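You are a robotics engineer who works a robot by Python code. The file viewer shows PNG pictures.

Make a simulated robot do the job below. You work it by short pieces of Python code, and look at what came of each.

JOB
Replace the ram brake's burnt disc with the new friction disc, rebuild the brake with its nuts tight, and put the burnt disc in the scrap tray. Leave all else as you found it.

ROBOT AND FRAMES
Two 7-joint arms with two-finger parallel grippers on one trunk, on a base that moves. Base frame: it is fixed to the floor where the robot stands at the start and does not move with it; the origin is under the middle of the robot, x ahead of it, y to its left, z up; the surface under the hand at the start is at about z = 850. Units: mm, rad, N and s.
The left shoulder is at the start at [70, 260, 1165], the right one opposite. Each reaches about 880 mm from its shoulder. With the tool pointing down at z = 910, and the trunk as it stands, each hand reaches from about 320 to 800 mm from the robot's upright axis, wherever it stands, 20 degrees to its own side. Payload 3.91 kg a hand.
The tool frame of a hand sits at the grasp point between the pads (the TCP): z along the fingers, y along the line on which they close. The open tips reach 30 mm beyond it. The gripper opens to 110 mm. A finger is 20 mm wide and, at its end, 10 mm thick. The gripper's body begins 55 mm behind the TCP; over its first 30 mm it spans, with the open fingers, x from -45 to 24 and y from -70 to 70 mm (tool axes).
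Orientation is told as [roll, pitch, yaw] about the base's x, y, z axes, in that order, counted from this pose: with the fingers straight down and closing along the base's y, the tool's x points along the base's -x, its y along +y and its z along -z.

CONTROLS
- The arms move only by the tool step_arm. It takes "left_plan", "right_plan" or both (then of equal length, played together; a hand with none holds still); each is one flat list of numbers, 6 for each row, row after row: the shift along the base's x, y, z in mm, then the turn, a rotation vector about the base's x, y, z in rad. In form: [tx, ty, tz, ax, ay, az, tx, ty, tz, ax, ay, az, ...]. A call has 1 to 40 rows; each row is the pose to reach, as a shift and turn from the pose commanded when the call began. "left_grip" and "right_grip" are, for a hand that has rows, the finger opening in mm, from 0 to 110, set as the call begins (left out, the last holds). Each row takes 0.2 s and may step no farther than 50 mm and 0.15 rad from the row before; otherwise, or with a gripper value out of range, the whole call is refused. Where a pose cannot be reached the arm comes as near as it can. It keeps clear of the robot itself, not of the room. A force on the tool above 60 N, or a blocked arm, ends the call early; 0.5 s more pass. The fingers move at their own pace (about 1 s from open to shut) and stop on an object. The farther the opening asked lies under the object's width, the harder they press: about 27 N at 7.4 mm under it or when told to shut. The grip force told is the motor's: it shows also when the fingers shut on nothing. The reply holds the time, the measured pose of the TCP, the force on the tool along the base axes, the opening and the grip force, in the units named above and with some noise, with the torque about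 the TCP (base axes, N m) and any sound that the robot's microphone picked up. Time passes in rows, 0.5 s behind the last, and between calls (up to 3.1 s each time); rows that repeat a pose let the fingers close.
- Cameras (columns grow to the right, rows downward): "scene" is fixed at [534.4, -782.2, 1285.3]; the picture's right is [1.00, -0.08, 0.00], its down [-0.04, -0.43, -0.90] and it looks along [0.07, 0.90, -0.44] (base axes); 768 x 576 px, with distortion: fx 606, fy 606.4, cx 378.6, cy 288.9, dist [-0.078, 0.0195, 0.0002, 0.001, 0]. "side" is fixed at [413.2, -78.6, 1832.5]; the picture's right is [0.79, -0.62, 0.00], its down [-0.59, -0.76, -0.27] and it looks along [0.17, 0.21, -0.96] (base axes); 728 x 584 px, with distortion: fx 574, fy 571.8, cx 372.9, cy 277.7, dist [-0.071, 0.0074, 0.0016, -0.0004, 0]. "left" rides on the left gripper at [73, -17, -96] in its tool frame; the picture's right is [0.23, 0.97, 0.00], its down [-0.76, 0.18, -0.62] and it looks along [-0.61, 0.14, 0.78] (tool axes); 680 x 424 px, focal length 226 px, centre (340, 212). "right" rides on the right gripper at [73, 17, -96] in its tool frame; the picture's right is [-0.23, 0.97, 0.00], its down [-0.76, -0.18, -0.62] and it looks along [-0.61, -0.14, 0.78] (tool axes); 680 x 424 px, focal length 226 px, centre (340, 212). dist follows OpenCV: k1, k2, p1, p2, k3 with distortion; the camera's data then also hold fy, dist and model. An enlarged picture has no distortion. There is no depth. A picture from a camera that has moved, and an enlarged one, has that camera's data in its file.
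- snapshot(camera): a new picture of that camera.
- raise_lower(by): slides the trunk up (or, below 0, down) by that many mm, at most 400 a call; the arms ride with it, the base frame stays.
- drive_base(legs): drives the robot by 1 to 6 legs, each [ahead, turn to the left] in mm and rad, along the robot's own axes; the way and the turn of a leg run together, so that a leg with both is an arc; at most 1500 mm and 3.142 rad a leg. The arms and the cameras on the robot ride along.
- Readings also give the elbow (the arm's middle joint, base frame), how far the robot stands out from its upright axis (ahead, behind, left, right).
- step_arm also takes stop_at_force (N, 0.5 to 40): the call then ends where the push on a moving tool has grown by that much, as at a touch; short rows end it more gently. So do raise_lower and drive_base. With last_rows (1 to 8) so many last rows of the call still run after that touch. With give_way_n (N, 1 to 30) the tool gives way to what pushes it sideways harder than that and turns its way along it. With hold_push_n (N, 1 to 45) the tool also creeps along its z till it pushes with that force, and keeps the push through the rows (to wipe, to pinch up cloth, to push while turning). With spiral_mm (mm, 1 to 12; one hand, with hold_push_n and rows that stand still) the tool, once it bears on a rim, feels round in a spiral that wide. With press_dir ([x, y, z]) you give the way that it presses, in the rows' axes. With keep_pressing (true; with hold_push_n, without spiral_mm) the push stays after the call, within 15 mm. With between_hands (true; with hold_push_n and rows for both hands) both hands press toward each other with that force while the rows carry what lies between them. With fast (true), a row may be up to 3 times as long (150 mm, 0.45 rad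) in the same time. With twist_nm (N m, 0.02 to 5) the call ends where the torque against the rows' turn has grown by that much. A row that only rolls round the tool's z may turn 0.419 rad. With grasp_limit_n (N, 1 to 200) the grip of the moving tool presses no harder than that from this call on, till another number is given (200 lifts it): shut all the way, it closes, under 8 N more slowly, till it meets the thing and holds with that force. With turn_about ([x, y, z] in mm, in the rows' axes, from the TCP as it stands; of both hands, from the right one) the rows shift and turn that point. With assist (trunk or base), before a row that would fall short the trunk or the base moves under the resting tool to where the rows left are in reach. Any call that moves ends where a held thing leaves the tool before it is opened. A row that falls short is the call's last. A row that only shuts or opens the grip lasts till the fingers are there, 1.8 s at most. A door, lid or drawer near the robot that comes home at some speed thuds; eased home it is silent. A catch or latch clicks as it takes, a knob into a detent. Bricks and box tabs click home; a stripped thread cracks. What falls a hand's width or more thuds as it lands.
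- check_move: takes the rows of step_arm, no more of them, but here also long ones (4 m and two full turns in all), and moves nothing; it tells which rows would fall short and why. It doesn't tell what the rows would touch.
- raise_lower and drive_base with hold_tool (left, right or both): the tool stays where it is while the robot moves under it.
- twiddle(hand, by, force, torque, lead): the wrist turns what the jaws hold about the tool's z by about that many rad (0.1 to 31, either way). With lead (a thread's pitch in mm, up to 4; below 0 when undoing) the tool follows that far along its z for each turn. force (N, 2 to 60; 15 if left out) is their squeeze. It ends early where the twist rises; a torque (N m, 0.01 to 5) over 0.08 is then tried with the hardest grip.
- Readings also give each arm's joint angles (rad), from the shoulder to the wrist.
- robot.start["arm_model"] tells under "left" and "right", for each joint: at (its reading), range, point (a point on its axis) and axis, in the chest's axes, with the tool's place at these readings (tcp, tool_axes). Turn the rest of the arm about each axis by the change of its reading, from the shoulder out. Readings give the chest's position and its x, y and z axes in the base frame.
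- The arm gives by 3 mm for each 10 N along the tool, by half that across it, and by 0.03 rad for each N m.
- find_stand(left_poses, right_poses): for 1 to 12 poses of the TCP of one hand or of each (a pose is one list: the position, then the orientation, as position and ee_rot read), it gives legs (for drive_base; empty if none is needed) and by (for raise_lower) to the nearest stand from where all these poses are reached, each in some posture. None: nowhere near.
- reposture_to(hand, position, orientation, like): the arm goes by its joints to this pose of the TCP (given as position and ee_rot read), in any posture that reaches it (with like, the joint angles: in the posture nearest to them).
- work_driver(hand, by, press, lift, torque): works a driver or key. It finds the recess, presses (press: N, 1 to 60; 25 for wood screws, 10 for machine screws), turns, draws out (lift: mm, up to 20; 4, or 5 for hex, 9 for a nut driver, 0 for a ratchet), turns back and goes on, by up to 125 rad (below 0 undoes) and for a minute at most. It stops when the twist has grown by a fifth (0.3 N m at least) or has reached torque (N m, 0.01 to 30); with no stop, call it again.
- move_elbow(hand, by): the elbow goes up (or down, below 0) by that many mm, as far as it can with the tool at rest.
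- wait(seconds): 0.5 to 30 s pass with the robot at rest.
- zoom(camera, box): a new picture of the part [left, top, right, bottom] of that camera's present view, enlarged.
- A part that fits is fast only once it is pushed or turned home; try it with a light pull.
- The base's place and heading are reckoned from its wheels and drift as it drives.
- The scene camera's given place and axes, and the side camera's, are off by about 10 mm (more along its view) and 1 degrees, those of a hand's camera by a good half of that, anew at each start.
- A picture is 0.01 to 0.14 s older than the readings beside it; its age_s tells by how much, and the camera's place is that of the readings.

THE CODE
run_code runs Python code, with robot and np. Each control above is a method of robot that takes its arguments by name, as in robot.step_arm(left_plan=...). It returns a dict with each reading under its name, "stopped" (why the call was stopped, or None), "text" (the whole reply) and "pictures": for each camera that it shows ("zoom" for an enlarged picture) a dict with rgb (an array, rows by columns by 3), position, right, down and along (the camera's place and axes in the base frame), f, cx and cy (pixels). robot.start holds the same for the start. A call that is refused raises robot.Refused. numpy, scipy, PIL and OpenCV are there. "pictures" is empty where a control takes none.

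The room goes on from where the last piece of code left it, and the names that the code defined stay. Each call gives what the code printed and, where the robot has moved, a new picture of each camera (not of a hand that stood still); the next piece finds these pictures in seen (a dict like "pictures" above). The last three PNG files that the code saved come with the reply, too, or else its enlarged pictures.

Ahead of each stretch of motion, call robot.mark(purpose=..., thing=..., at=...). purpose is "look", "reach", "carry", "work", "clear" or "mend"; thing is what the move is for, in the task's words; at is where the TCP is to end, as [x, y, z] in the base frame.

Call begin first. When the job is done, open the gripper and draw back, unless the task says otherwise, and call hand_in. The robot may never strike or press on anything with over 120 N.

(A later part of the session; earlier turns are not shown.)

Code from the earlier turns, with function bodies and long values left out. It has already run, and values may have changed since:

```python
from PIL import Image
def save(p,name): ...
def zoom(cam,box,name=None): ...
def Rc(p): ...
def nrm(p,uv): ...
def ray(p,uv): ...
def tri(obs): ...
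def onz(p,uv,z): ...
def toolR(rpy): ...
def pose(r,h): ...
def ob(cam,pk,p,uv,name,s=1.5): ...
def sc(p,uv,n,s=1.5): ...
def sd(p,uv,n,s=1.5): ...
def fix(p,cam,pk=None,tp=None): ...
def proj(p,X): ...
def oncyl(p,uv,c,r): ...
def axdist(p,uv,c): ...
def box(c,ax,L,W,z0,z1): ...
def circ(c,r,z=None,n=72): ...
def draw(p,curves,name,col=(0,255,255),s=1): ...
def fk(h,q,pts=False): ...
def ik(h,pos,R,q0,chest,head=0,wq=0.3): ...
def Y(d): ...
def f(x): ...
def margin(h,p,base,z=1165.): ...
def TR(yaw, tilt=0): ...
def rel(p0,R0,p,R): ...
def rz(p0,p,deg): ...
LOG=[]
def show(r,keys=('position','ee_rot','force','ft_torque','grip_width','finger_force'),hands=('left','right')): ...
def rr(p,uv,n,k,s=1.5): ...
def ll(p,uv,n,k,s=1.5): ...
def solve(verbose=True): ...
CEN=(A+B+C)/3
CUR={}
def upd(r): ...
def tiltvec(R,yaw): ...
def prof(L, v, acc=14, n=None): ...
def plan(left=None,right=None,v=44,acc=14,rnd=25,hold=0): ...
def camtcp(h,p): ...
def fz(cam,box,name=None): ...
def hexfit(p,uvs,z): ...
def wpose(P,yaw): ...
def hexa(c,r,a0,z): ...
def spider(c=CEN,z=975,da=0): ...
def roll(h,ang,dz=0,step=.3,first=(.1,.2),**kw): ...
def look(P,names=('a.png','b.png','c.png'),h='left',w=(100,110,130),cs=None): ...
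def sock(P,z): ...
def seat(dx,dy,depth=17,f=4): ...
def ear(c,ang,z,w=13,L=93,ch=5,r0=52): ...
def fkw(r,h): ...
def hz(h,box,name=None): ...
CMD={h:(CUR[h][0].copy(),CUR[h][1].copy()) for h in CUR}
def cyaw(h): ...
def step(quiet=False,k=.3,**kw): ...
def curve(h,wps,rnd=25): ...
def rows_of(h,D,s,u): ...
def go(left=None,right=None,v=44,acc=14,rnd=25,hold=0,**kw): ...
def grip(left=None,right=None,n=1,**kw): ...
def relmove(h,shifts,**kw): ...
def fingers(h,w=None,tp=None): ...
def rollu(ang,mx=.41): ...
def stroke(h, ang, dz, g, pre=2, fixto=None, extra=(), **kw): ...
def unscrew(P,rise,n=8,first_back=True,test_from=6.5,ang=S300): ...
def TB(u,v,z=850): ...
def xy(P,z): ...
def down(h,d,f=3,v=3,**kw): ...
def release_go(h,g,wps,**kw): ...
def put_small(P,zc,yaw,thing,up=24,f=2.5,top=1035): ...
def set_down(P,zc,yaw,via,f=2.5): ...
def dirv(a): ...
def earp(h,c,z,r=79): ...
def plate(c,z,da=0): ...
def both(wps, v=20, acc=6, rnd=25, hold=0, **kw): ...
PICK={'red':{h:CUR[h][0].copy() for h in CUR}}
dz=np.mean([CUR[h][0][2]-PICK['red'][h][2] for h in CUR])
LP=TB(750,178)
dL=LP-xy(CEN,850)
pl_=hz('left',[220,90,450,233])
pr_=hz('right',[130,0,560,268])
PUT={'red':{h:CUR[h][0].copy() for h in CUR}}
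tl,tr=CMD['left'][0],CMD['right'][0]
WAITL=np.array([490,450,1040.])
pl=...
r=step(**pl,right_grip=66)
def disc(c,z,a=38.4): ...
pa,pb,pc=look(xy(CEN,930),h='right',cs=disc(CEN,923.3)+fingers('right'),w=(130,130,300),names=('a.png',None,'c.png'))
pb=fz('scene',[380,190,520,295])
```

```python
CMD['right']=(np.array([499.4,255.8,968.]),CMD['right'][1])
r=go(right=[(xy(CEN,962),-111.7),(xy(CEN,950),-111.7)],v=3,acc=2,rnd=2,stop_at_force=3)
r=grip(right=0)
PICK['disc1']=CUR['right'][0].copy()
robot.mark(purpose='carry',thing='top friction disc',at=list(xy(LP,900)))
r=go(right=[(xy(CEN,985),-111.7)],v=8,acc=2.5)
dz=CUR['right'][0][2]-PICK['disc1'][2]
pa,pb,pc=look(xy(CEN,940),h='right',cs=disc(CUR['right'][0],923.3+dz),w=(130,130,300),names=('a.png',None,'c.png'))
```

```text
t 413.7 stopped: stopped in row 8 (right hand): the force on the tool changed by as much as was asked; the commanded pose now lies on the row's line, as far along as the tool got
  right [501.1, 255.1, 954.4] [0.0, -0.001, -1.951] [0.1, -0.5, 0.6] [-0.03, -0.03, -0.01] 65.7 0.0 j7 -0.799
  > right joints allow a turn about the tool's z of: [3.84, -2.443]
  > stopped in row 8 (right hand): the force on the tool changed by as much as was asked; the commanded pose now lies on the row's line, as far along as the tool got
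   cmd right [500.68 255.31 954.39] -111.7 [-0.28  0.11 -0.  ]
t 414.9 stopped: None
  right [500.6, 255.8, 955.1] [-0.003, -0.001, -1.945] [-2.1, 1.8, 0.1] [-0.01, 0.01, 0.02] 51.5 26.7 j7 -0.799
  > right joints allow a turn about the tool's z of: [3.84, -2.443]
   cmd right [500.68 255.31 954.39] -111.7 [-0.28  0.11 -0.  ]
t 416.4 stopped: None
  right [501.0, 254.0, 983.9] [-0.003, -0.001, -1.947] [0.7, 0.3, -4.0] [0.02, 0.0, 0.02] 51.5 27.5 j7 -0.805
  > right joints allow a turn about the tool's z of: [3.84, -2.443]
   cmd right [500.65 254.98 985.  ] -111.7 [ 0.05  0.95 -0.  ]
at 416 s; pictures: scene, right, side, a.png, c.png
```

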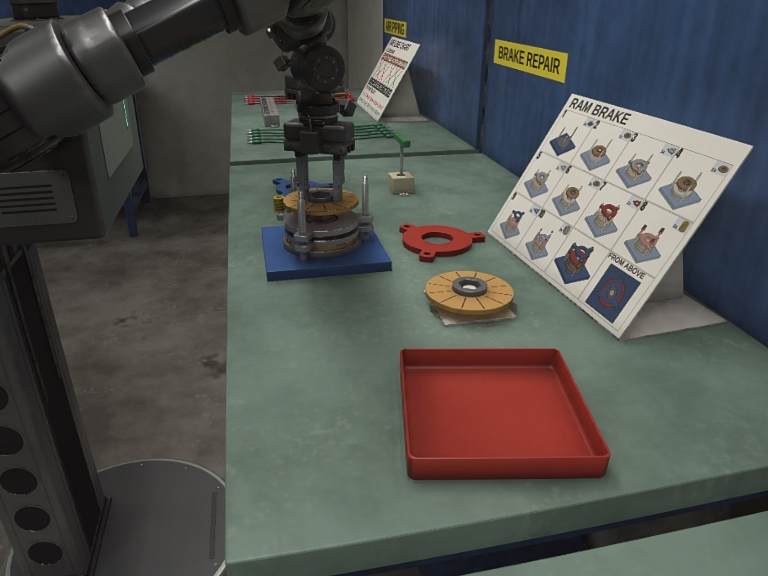

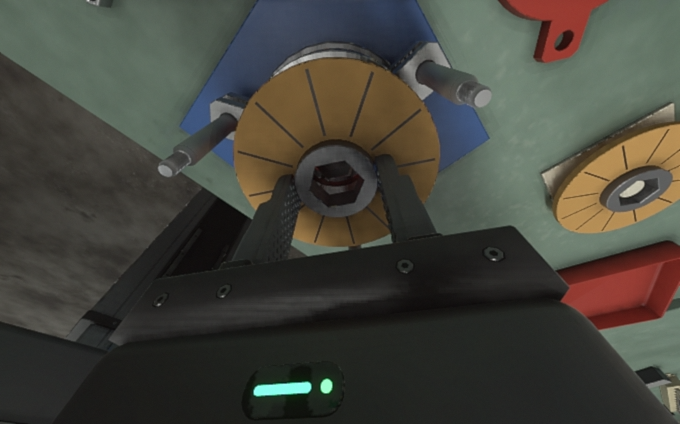

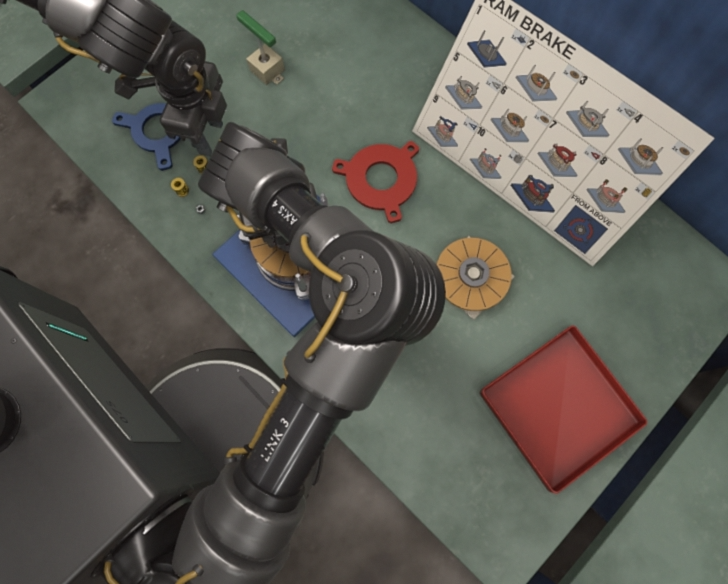

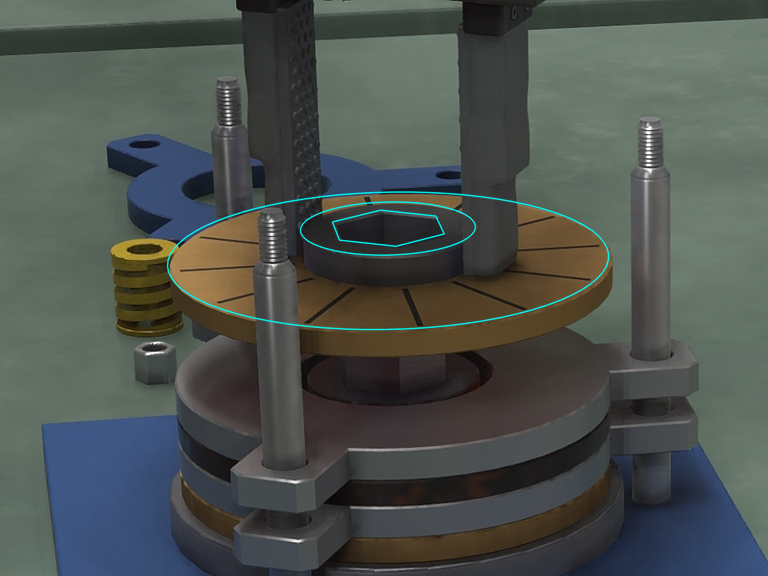

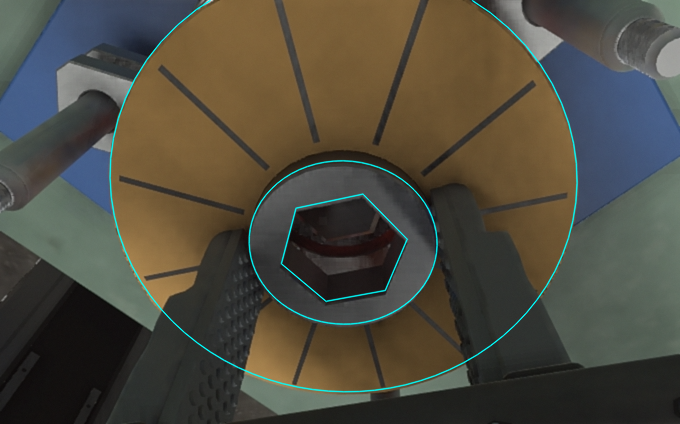

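```python
r=go(right=[(xy(CEN,1050),-111.7),(xy(LP,1050),-111.7),(xy(LP,908),-111.7)],v=32,acc=8,rnd=[14,40])
assert not r['stopped']
r=down('right',11,f=4,v=2)
PUT['disc1']=CUR['right'][0].copy()
pa,pb,pc=look(xy(LP,870),h='right',cs=disc(LP,870),w=(130,130,300),names=('a.png',None,'c.png'))
```

```text
t 418.9 stopped: None
  right [663.3, 278.2, 1048.9] [0.001, 0.002, -1.952] [0.9, -0.2, -4.0] [0.0, 0.01, 0.03] 51.5 26.5 j7 -1.442
  > right hand out of reach, approached as far as the arm can: row 10 (row 10: the arm would meet the robot's body; short by 24.0 mm and 0.0 rad)
  > right joints allow a turn about the tool's z of: [0.0, -0.698]
   cmd right [700.16 283.42 908.  ] -111.7 [ 0.45 -0.5  -0.  ]
t 421.5 stopped: None
  right [663.0, 279.7, 1039.7] [0.001, 0.0, -1.952] [-0.1, 1.1, -4.1] [0.0, 0.01, 0.0] 51.5 26.8 j7 -1.358
  > right joints allow a turn about the tool's z of: [0.524, -0.698]
   cmd right [689.01 282.3  897.  ] -111.8 [ 0.2  -0.63 -0.  ]
at 422 s; pictures: scene, right, side, a.png, c.png
```

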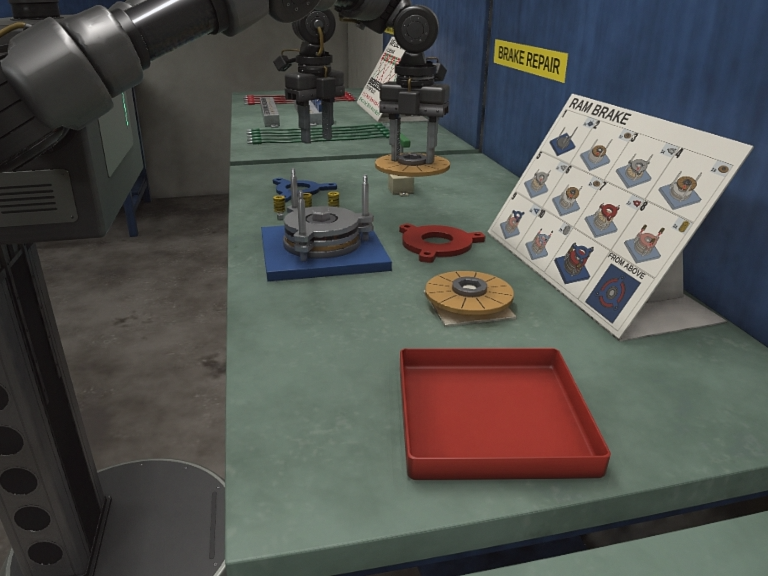

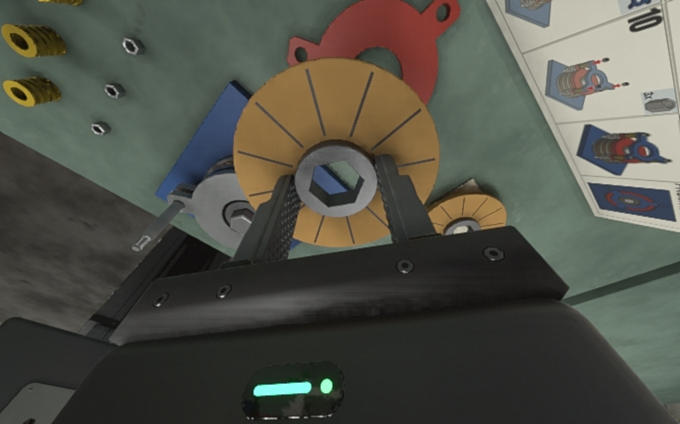

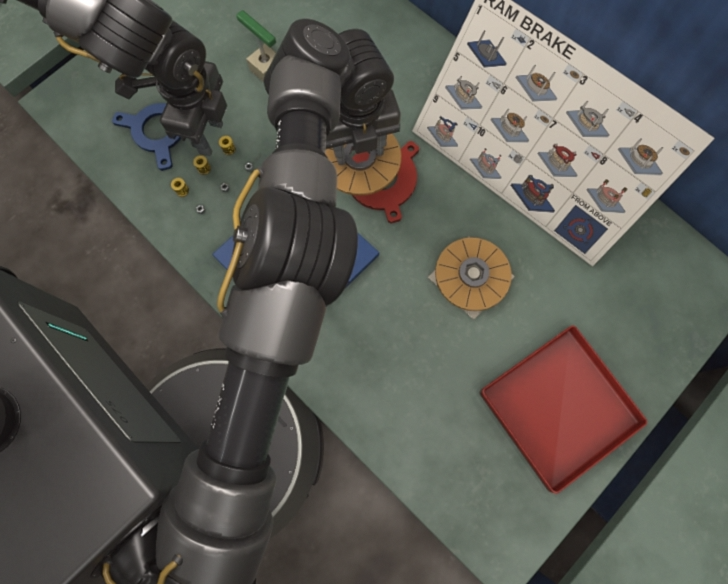

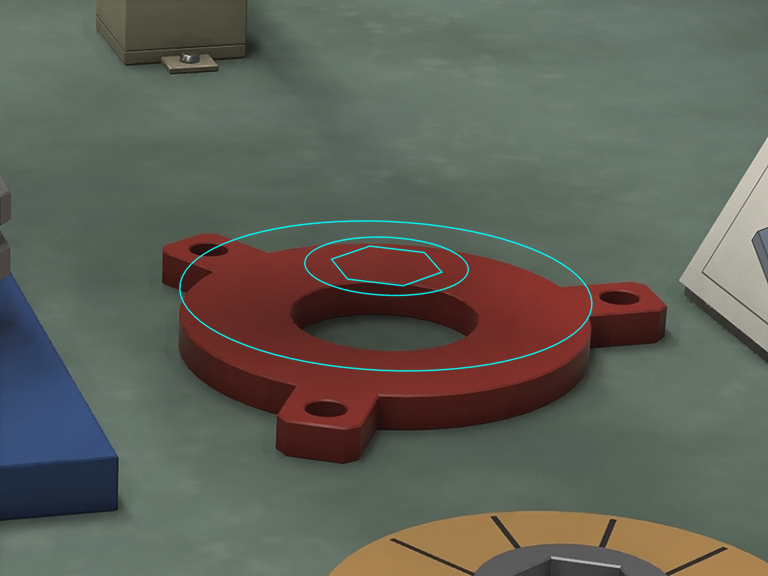

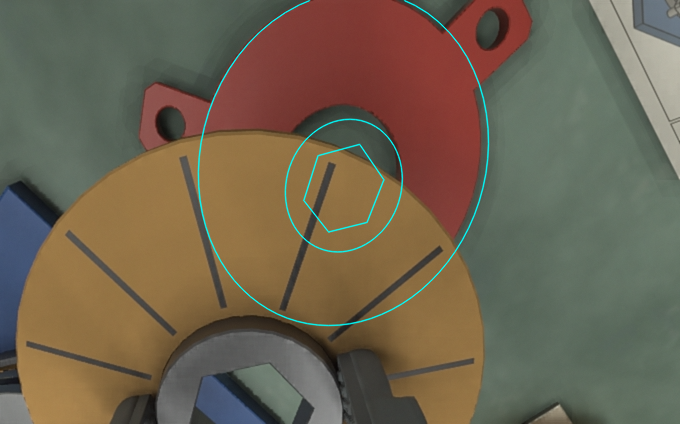

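```python
CMD['right']=(CUR['right'][0].copy(),Y(-111.7))
print(LOG[-1]['right_joint angles'],LOG[-1]['chest position'])
t=CMD['right'][0]
for w in ([(xy(t,950),-111.7),(xy(LP,935),-111.7),(xy(LP,900),-111.7)],[(xy(LP,935),-111.7),(xy(LP,900),-111.7)],[(TB(560,-30,1030),-111.7),(TB(540,-40,890),-111.7)]):
    print(robot.check_move(**plan(right=w,v=30,acc=8))['text']);print()
Image.new('RGB',(8,8)).save('a.png')
```

```text
[2.056, -0.37, -2.356, 0.84, -1.087, 0.963, -1.358] [64.2, 156.0, 1168.7]
right hand would fall short: row 6, 7, 8, 9 (row 6: joint 2, 3 at its end (1 is at the shoulder); short by 17.0 mm and 0.0 rad; the last pose is in reach with the trunk moved by -50.0 mm; with assist the robot looks for a place from which the rows are in reach)

right hand would fall short: row 4, 5, 6, 7, 8, 9 (row 4: the arm would meet the robot's body; short by 17.0 mm and 0.0 rad; the last pose is in reach with the trunk moved by -50.0 mm; with assist the robot looks for a place from which the rows are in reach)

every row is in reach
at 422 s; pictures: scene, side, a.png
```

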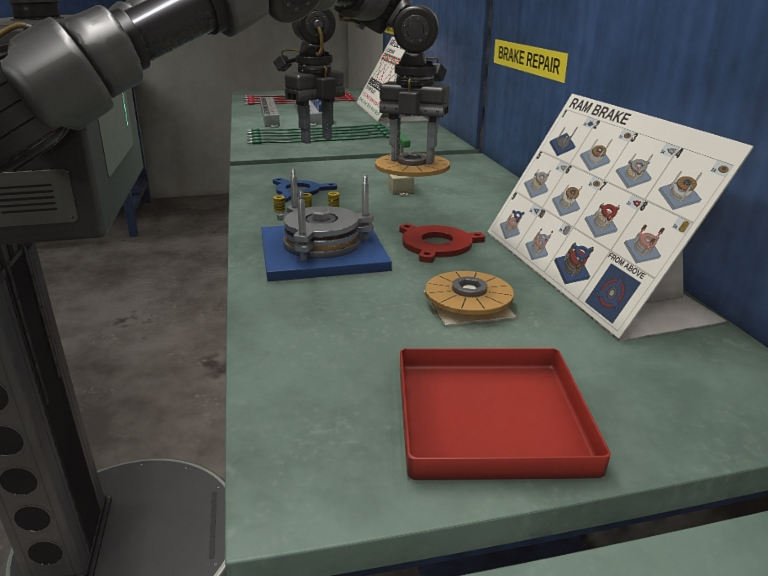

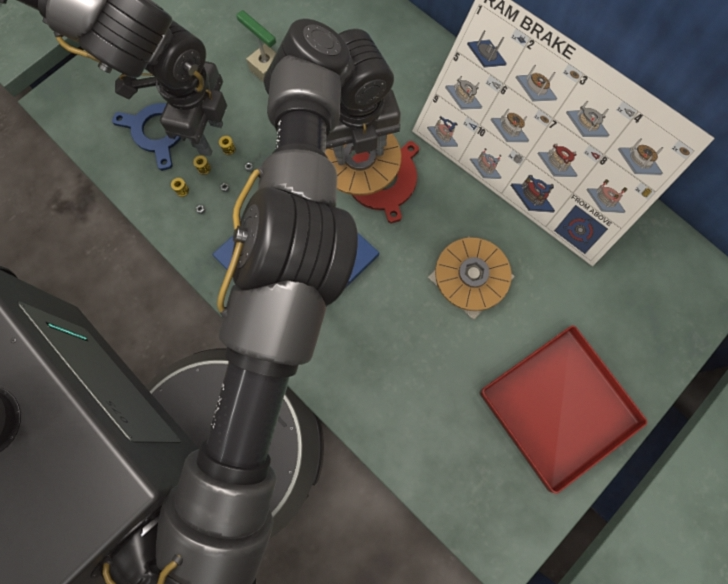

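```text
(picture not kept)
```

```python
_step0=step
def step(quiet=False,k=.3,**kw):
    r=_step0(quiet=quiet,k=k,**kw)
    if 'out of reach' in r['text']:
        for h in ('left','right'):
            if h+'_plan' in kw: CMD[h]=(CUR[h][0].copy(),CUR[h][1].copy())
        print(r['text']);raise RuntimeError('fell short')
    return r
DP=TB(540,-40)
robot.mark(purpose='carry',thing='top friction disc',at=list(xy(DP,890)))
r=go(right=[(TB(620,20,1035),-111.7),(xy(DP,960),-111.7),(xy(DP,896),-111.7)],v=32,acc=8,rnd=[60,30])
r=down('right',11,f=4,v=2)
PUT['disc1']=CUR['right'][0].copy()
pa,pb,pc=look(xy(DP,860),h='right',cs=disc(DP,858),w=(130,130,300),names=('a.png',None,'c.png'))
```

```text
t 425.1 stopped: None
  right [537.6, 39.1, 895.0] [0.001, 0.0, -1.952] [0.5, -0.7, -4.1] [0.04, 0.0, 0.01] 51.5 27.2 j7 -1.014
  > right joints allow a turn about the tool's z of: [4.014, -1.92]
   cmd right [539.32  39.25 896.  ] -111.7 [-0.11 -0.28  0.  ]
t 426.9 stopped: stopped in row 6 (right hand): the force on the tool changed by as much as was asked; the commanded pose now lies on the row's line, as far along as the tool got
  right [538.5, 39.3, 888.4] [-0.001, 0.0, -1.952] [-0.1, 0.0, -4.7] [0.03, 0.02, -0.02] 51.5 27.0 j7 -1.021
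  > right joints allow a turn about the tool's z of: [4.014, -1.92]
  > stopped in row 6 (right hand): the force on the tool changed by as much as was asked; the commanded pose now lies on the row's line, as far along as the tool got
   cmd right [539.07  39.26 888.38] -111.8 [0.03 0.08 0.  ]
at 427 s; pictures: scene, right, side, a.png, c.png
```

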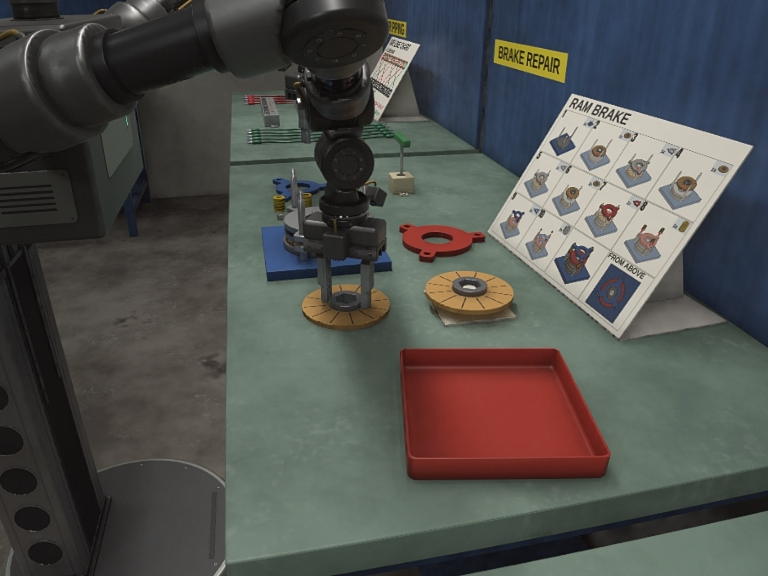

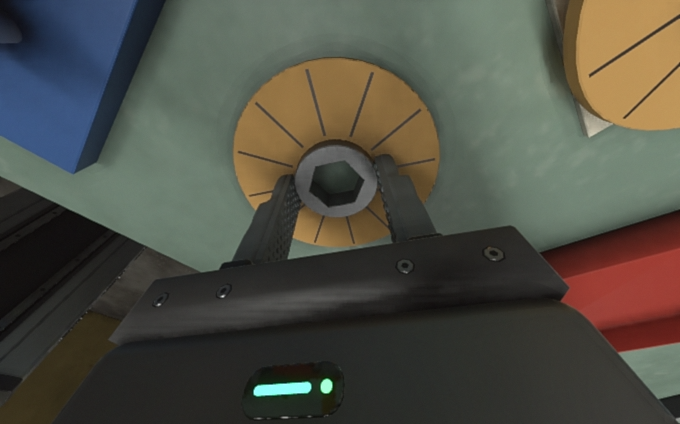

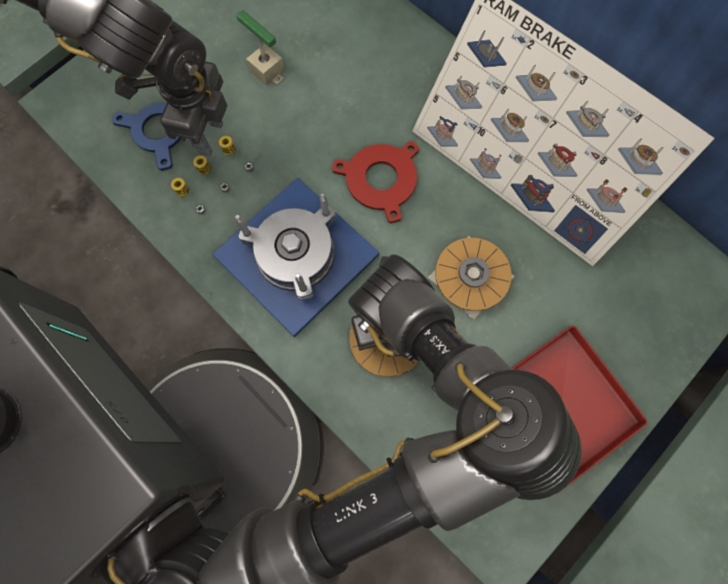

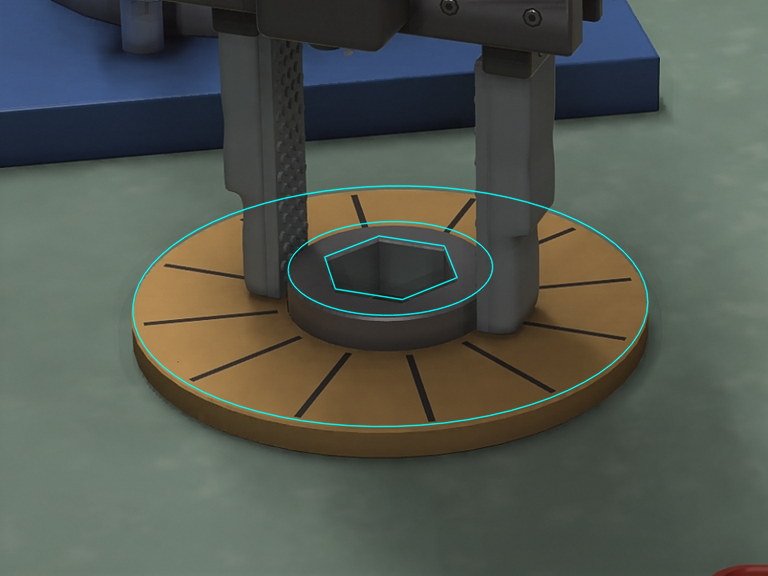

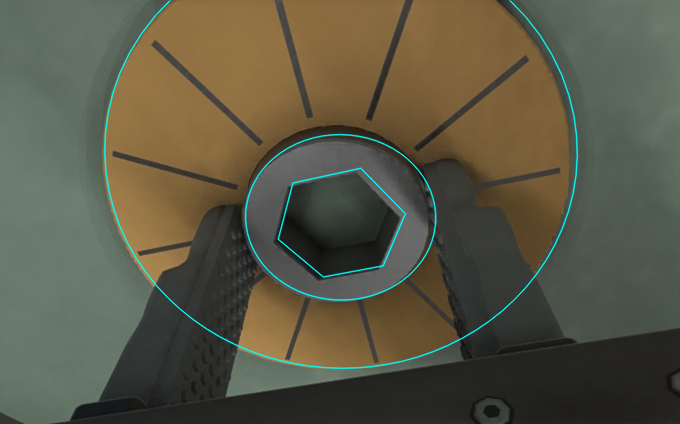

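```python
pb=fz('side',[220,180,360,300]);draw(pb,plate(CEN,915.3),'a.png')
robot.mark(purpose='clear',thing='top friction disc',at=list(CMD['right'][0]+[0,0,35]))
t=CMD['right'][0]
r=release_go('right',64,[(t+[0,0,35],-111.7)],quiet=True)
robot.mark(purpose='reach',thing='steel plate',at=list(earp('left',CEN,936)))
pl=plan(left=[(earp('left',CEN,1045),-51.7),(earp('left',CEN,951),-51.7)],right=[(t+[0,0,160],-111.7),(earp('right',CEN,1050),-111.7),(earp('right',CEN,951),-111.7)],rnd=22,hold=1)
c=robot.check_move(**pl)['text'];print(c);assert c.startswith('every')
r=step(**pl,right_grip=42,k=.4)
pl_=hz('left',[220,90,450,233]);pr_=hz('right',[230,90,460,233])
draw(pl_,plate(CEN,915.3)+fingers('left'),'b.png');draw(pr_,plate(CEN,915.3)+fingers('right'),'c.png')
```

```text
every row is in reach
t 431.9 stopped: None
  left [449.1, 318.7, 952.6] [0.0, 0.004, -0.901] [0.5, 0.0, 0.1] [0.0, 0.03, -0.02] 42.0 0.0 j7 2.457
  right [472.2, 181.2, 950.4] [0.001, 0.005, -1.944] [0.4, 0.5, -0.3] [0.01, -0.01, -0.01] 41.8 0.0 j7 -0.649
  > left joints allow a turn about the tool's z of: [5.411, -0.524]
  > right joints allow a turn about the tool's z of: [3.665, -2.443]
   cmd left [450.57 317.92 951.64] -51.7 [1.25 0.99 0.  ]
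   cmd right [471.66 181.68 950.76] -111.6 [ 1.71 -1.1  -0.  ]
at 432 s; pictures: scene, right, left, side, a.png, b.png, c.png
```

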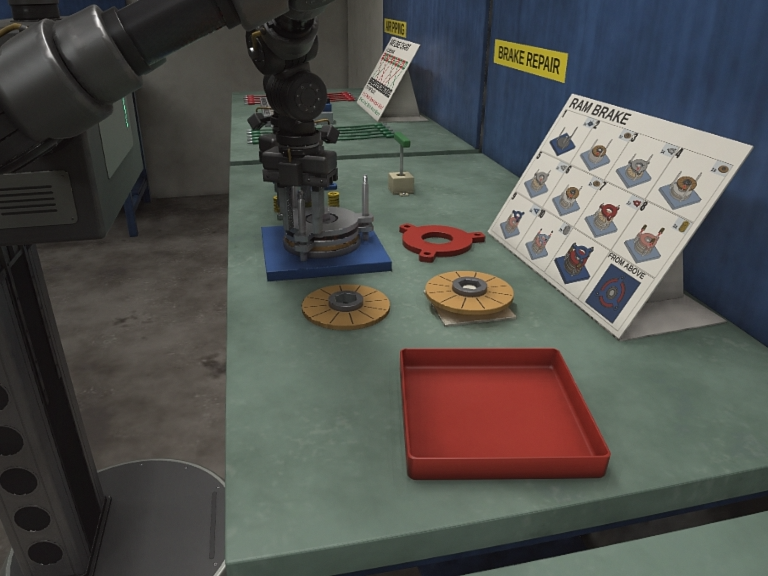

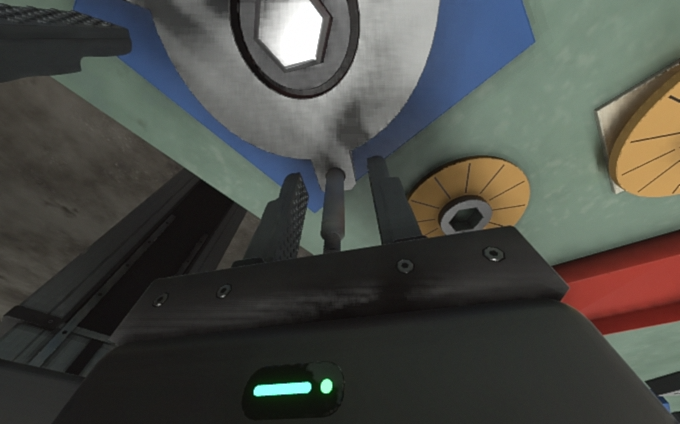

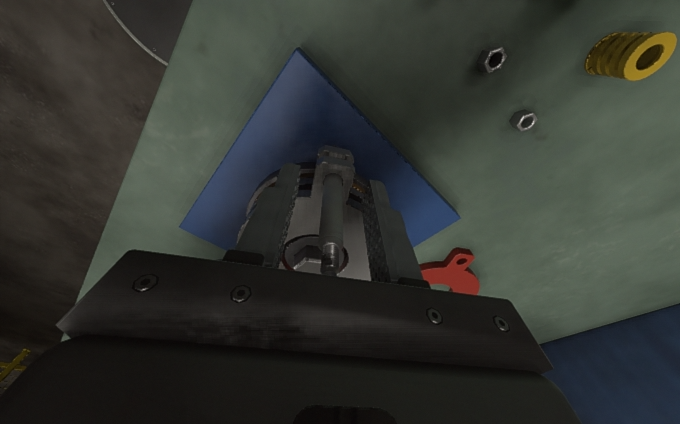

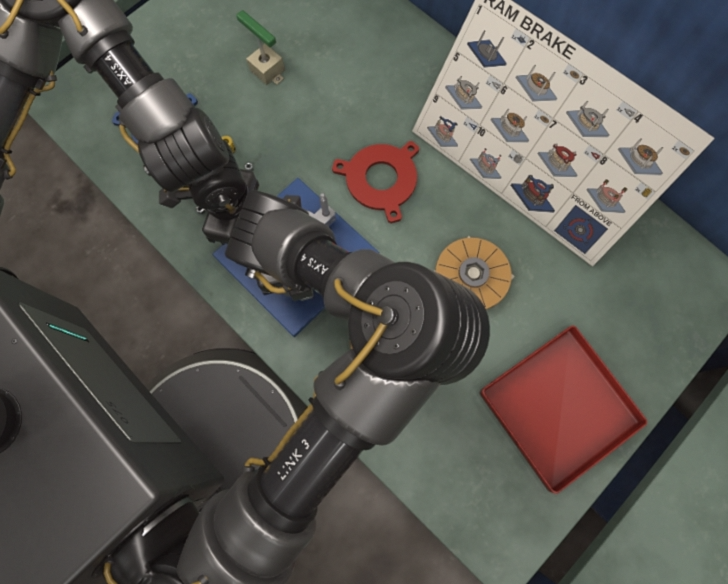

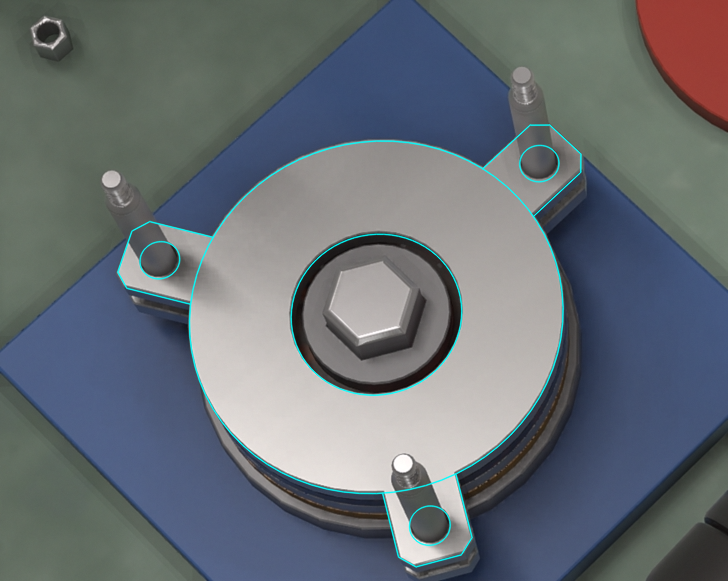

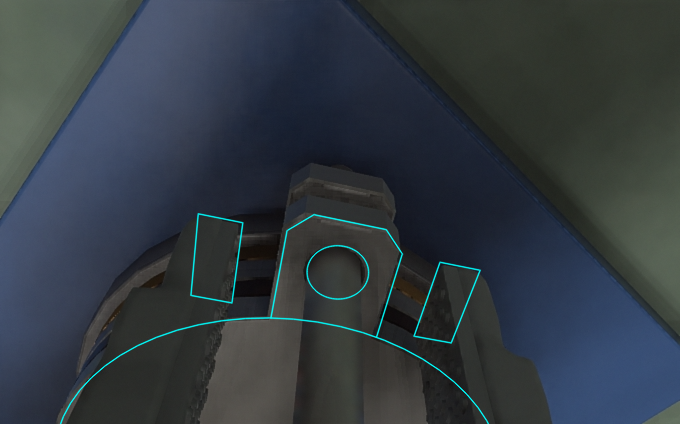

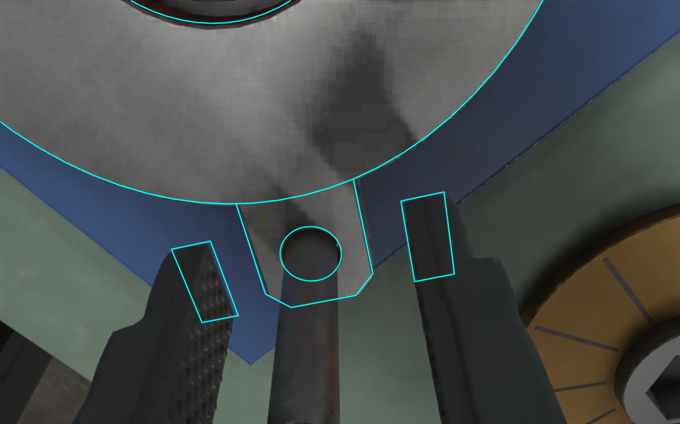

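```python
r=go(left=[(earp('left',CEN,936.3),-51.7)],right=[(earp('right',CEN,936.3),-111.7)],v=3.5,acc=2,stop_at_force=4)
pa=fz('scene',[255,160,385,258],'a.png')
```

```text
t 433.6 stopped: None
  left [452.3, 316.5, 935.7] [0.0, 0.004, -0.901] [-0.5, 0.1, 0.1] [-0.02, -0.01, -0.02] 42.0 0.2 j7 2.447
  right [471.8, 183.5, 936.1] [0.001, 0.003, -1.944] [-0.5, -0.6, 0.1] [0.04, -0.04, 0.03] 41.8 0.0 j7 -0.649
  > left joints allow a turn about the tool's z of: [5.411, -0.524]
  > right joints allow a turn about the tool's z of: [3.665, -2.443]
   cmd left [451.77 317.13 936.12] -51.7 [0.94 0.74 0.  ]
   cmd right [471.45 182.45 936.24] -111.6 [ 0.73 -0.61 -0.  ]
at 434 s; pictures: scene, right, left, side, a.png
```

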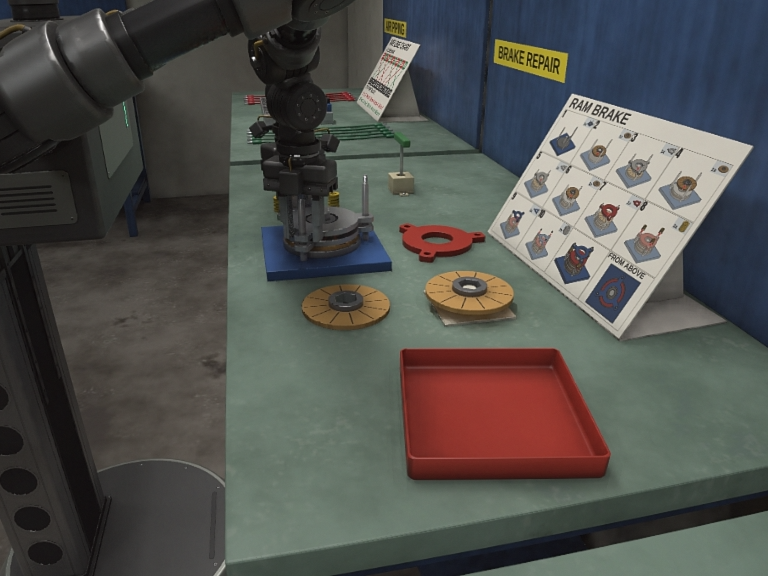

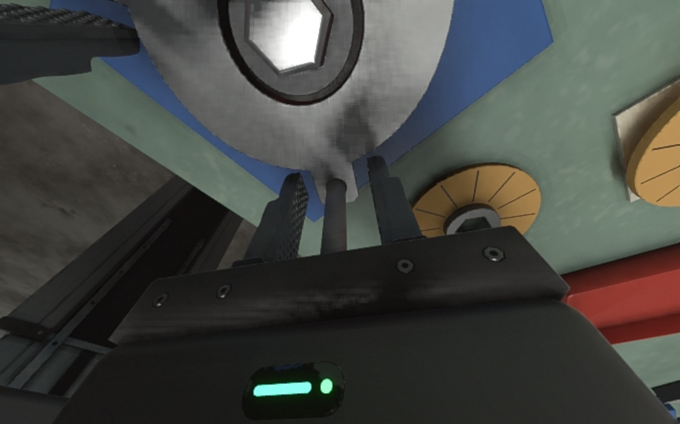

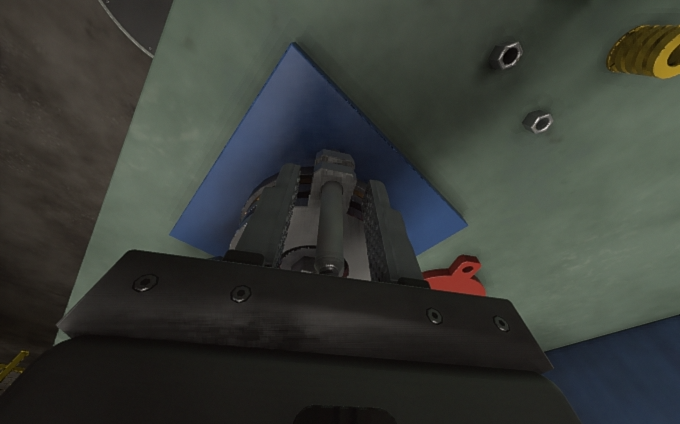

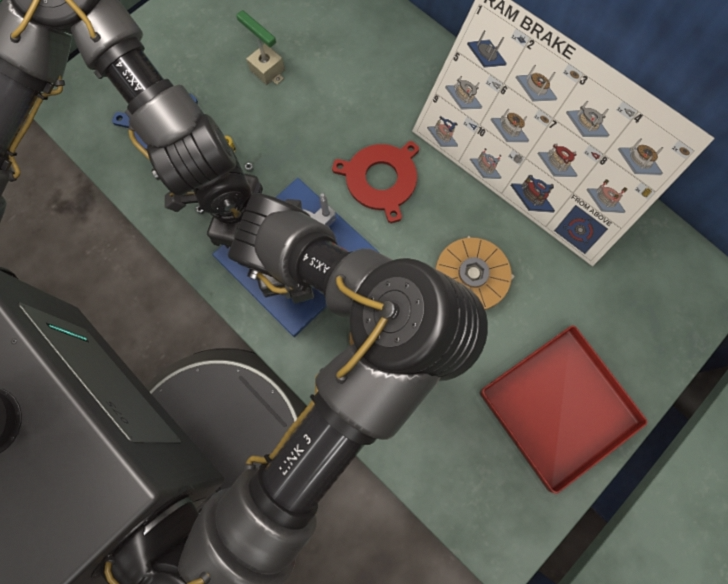

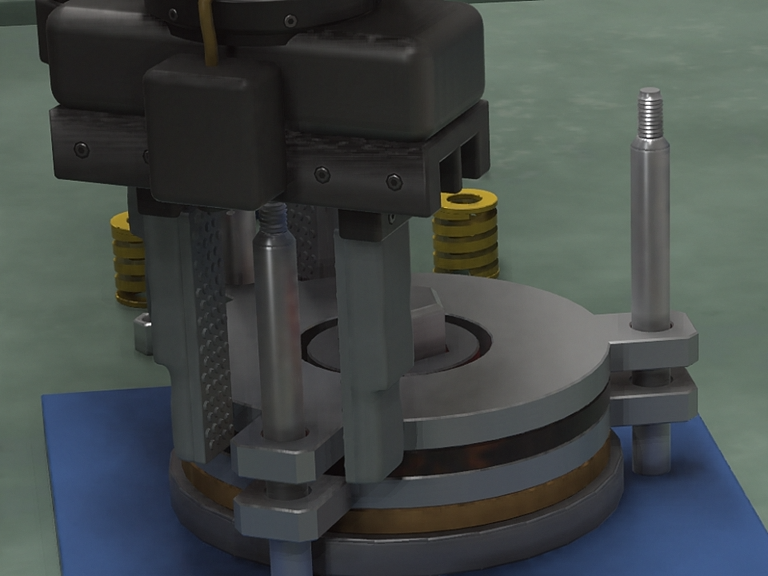

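```python
r=grip(left=0,right=0)
assert all(24<r[h+'_grip_width']<27.5 for h in CUR)
PICK['steel']={h:CUR[h][0].copy() for h in CUR}
robot.mark(purpose='carry',thing='steel plate',at=list(earp('left',LP,893)))
r=both([(0,0,102)],v=9,acc=2.5)
dz=np.mean([CUR[h][0][2]-PICK['steel'][h][2] for h in CUR]);print(dz)
pa=fz('scene',[255,135,395,240]);draw(pa,plate(CEN,915.3+dz),'a.png')
```

```text
t 434.4 stopped: None
  left [452.2, 316.2, 935.6] [-0.002, 0.004, -0.901] [-1.3, -0.6, 1.7] [0.0, 0.03, -0.03] 25.7 26.4 j7 2.445
  right [472.1, 183.8, 935.6] [-0.001, 0.003, -1.952] [-0.9, 0.3, 0.5] [-0.01, 0.01, -0.05] 25.9 26.8 j7 -0.646
  > left joints allow a turn about the tool's z of: [5.411, -0.524]
  > right joints allow a turn about the tool's z of: [3.665, -2.443]
   cmd left [451.77 317.13 936.12] -51.7 [0.94 0.74 0.  ]
   cmd right [471.64 182.85 936.05] -111.7 [ 1.46 -0.48  0.  ]
t 437.8 stopped: None
  left [454.0, 317.2, 1039.2] [-0.009, 0.007, -0.906] [-1.2, -0.7, -5.5] [-0.13, 0.25, -0.22] 25.7 27.2 j7 2.423
  right [470.9, 181.5, 1038.1] [-0.005, 0.005, -1.952] [0.9, 0.6, -4.7] [0.17, 0.08, -0.02] 25.9 26.7 j7 -0.66
  > left joints allow a turn about the tool's z of: [5.411, -0.524]
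  > right joints allow a turn about the tool's z of: [3.665, -2.443]
   cmd left [ 451.77  317.13 1038.12] -51.7 [0.94 0.74 0.  ]
   cmd right [ 471.64  182.85 1038.05] -111.7 [ 1.46 -0.48  0.  ]
103.04999999999995
at 438 s; pictures: scene, right, left, side, a.png
```

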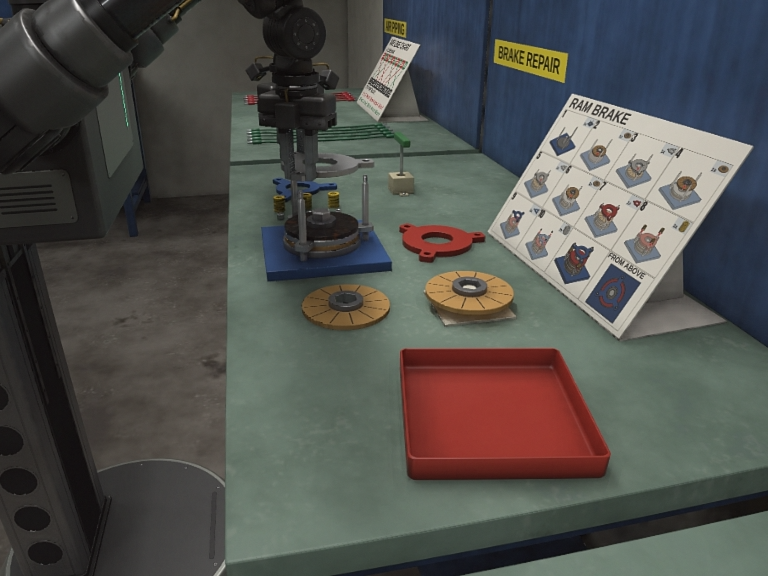

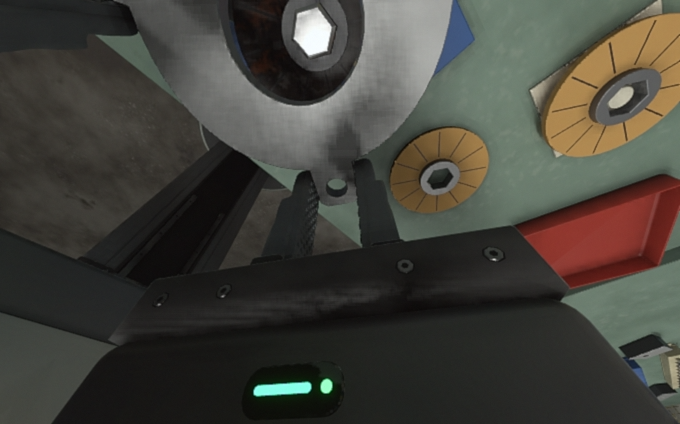

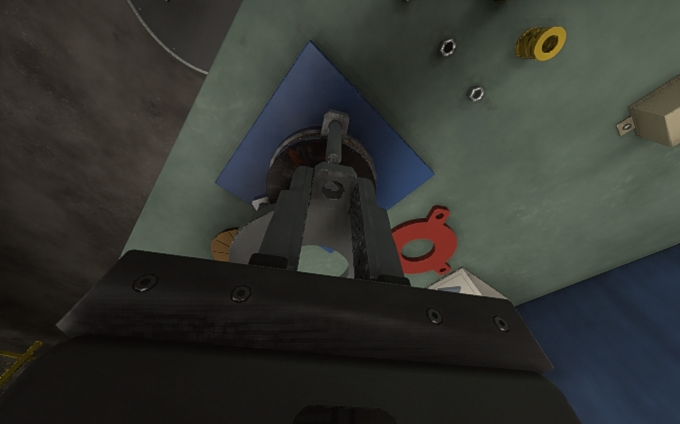

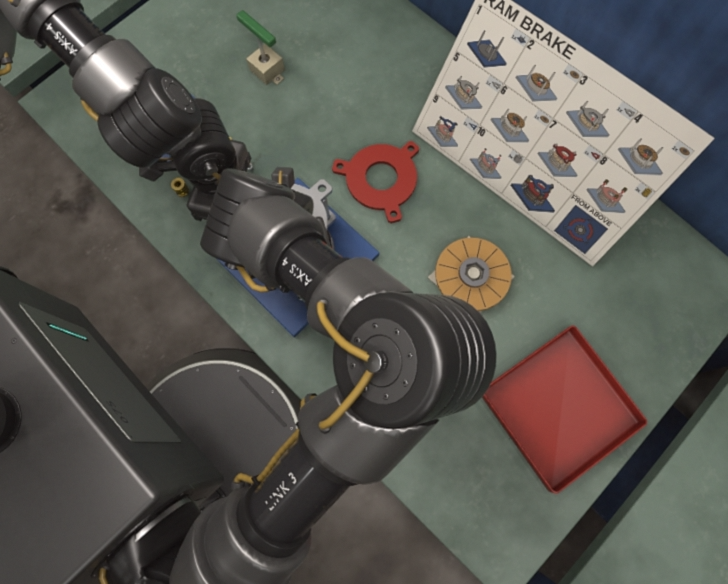

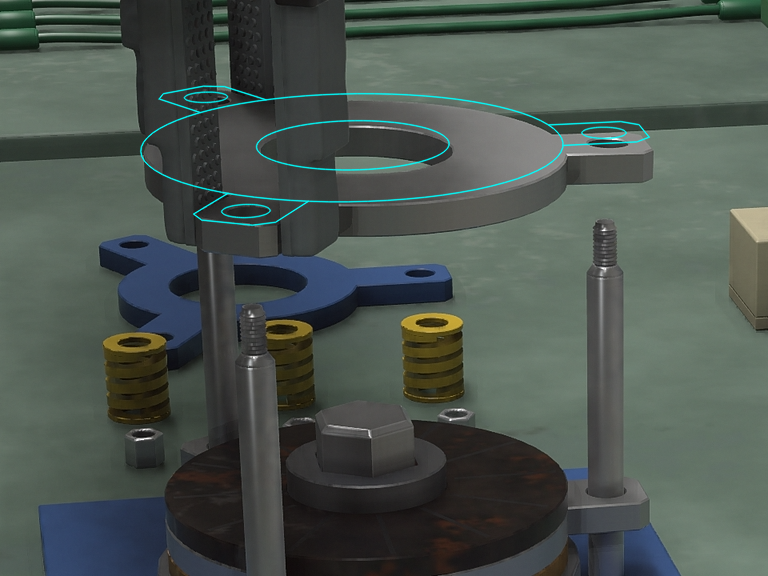

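```python
r=both([(dL[0],dL[1],0),(dL[0],dL[1],901-1038.1)],v=22,acc=5,rnd=40)
assert not r['stopped']
r=both([(0,0,-13)],v=2.2,acc=2,stop_at_force=5)
PUT['steel']={h:CUR[h][0].copy() for h in CUR}
pa=fz('scene',[380,170,520,275]);draw(pa,plate(LP,872),'a.png')
pl_=hz('left',[220,90,450,233]);pr_=hz('right',[130,0,560,268])
draw(pl_,plate(LP,872),'b.png');draw(pr_,plate(LP,872),'c.png')
```

```text
t 442.3 stopped: None
  left [669.1, 346.1, 901.6] [-0.002, 0.004, -0.904] [-1.9, -1.6, -5.2] [-0.02, 0.14, -0.13] 25.7 27.6 j7 1.714
  right [688.8, 212.8, 900.0] [0.0, 0.002, -1.954] [1.1, 1.9, -4.5] [0.05, 0.18, -0.04] 25.9 27.0 j7 -1.391
  > left joints allow a turn about the tool's z of: [4.887, -1.396]
  > right joints allow a turn about the tool's z of: [4.712, -1.92]
   cmd left [667.22 347.38 901.02] -51.7 [0.94 0.74 0.  ]
   cmd right [687.09 213.11 900.95] -111.7 [ 1.46 -0.48  0.  ]
t 444.1 stopped: stopped in row 6 (left hand): the force on the tool changed by as much as was asked; the commanded pose now lies on the row's line, as far along as the tool got
  left [667.7, 346.9, 892.7] [0.007, -0.002, -0.903] [0.2, -2.9, -3.2] [-0.01, 0.03, 0.04] 25.7 27.4 j7 1.726
  right [688.6, 211.9, 892.4] [0.005, 0.007, -1.949] [-1.1, 2.0, -2.6] [0.01, 0.0, 0.0] 25.9 26.9 j7 -1.424
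  > left joints allow a turn about the tool's z of: [4.887, -1.396]
  > right joints allow a turn about the tool's z of: [4.712, -1.745]
  > stopped in row 6 (left hand): the force on the tool changed by as much as was asked; the commanded pose now lies on the row's line, as far along as the tool got
   cmd left [667.22 347.38 892.72] -51.7 [0.94 0.74 0.  ]
   cmd right [687.09 213.11 892.43] -111.7 [ 1.46 -0.48  0.  ]
at 444 s; pictures: scene, right, left, side, a.png, b.png, c.png
```

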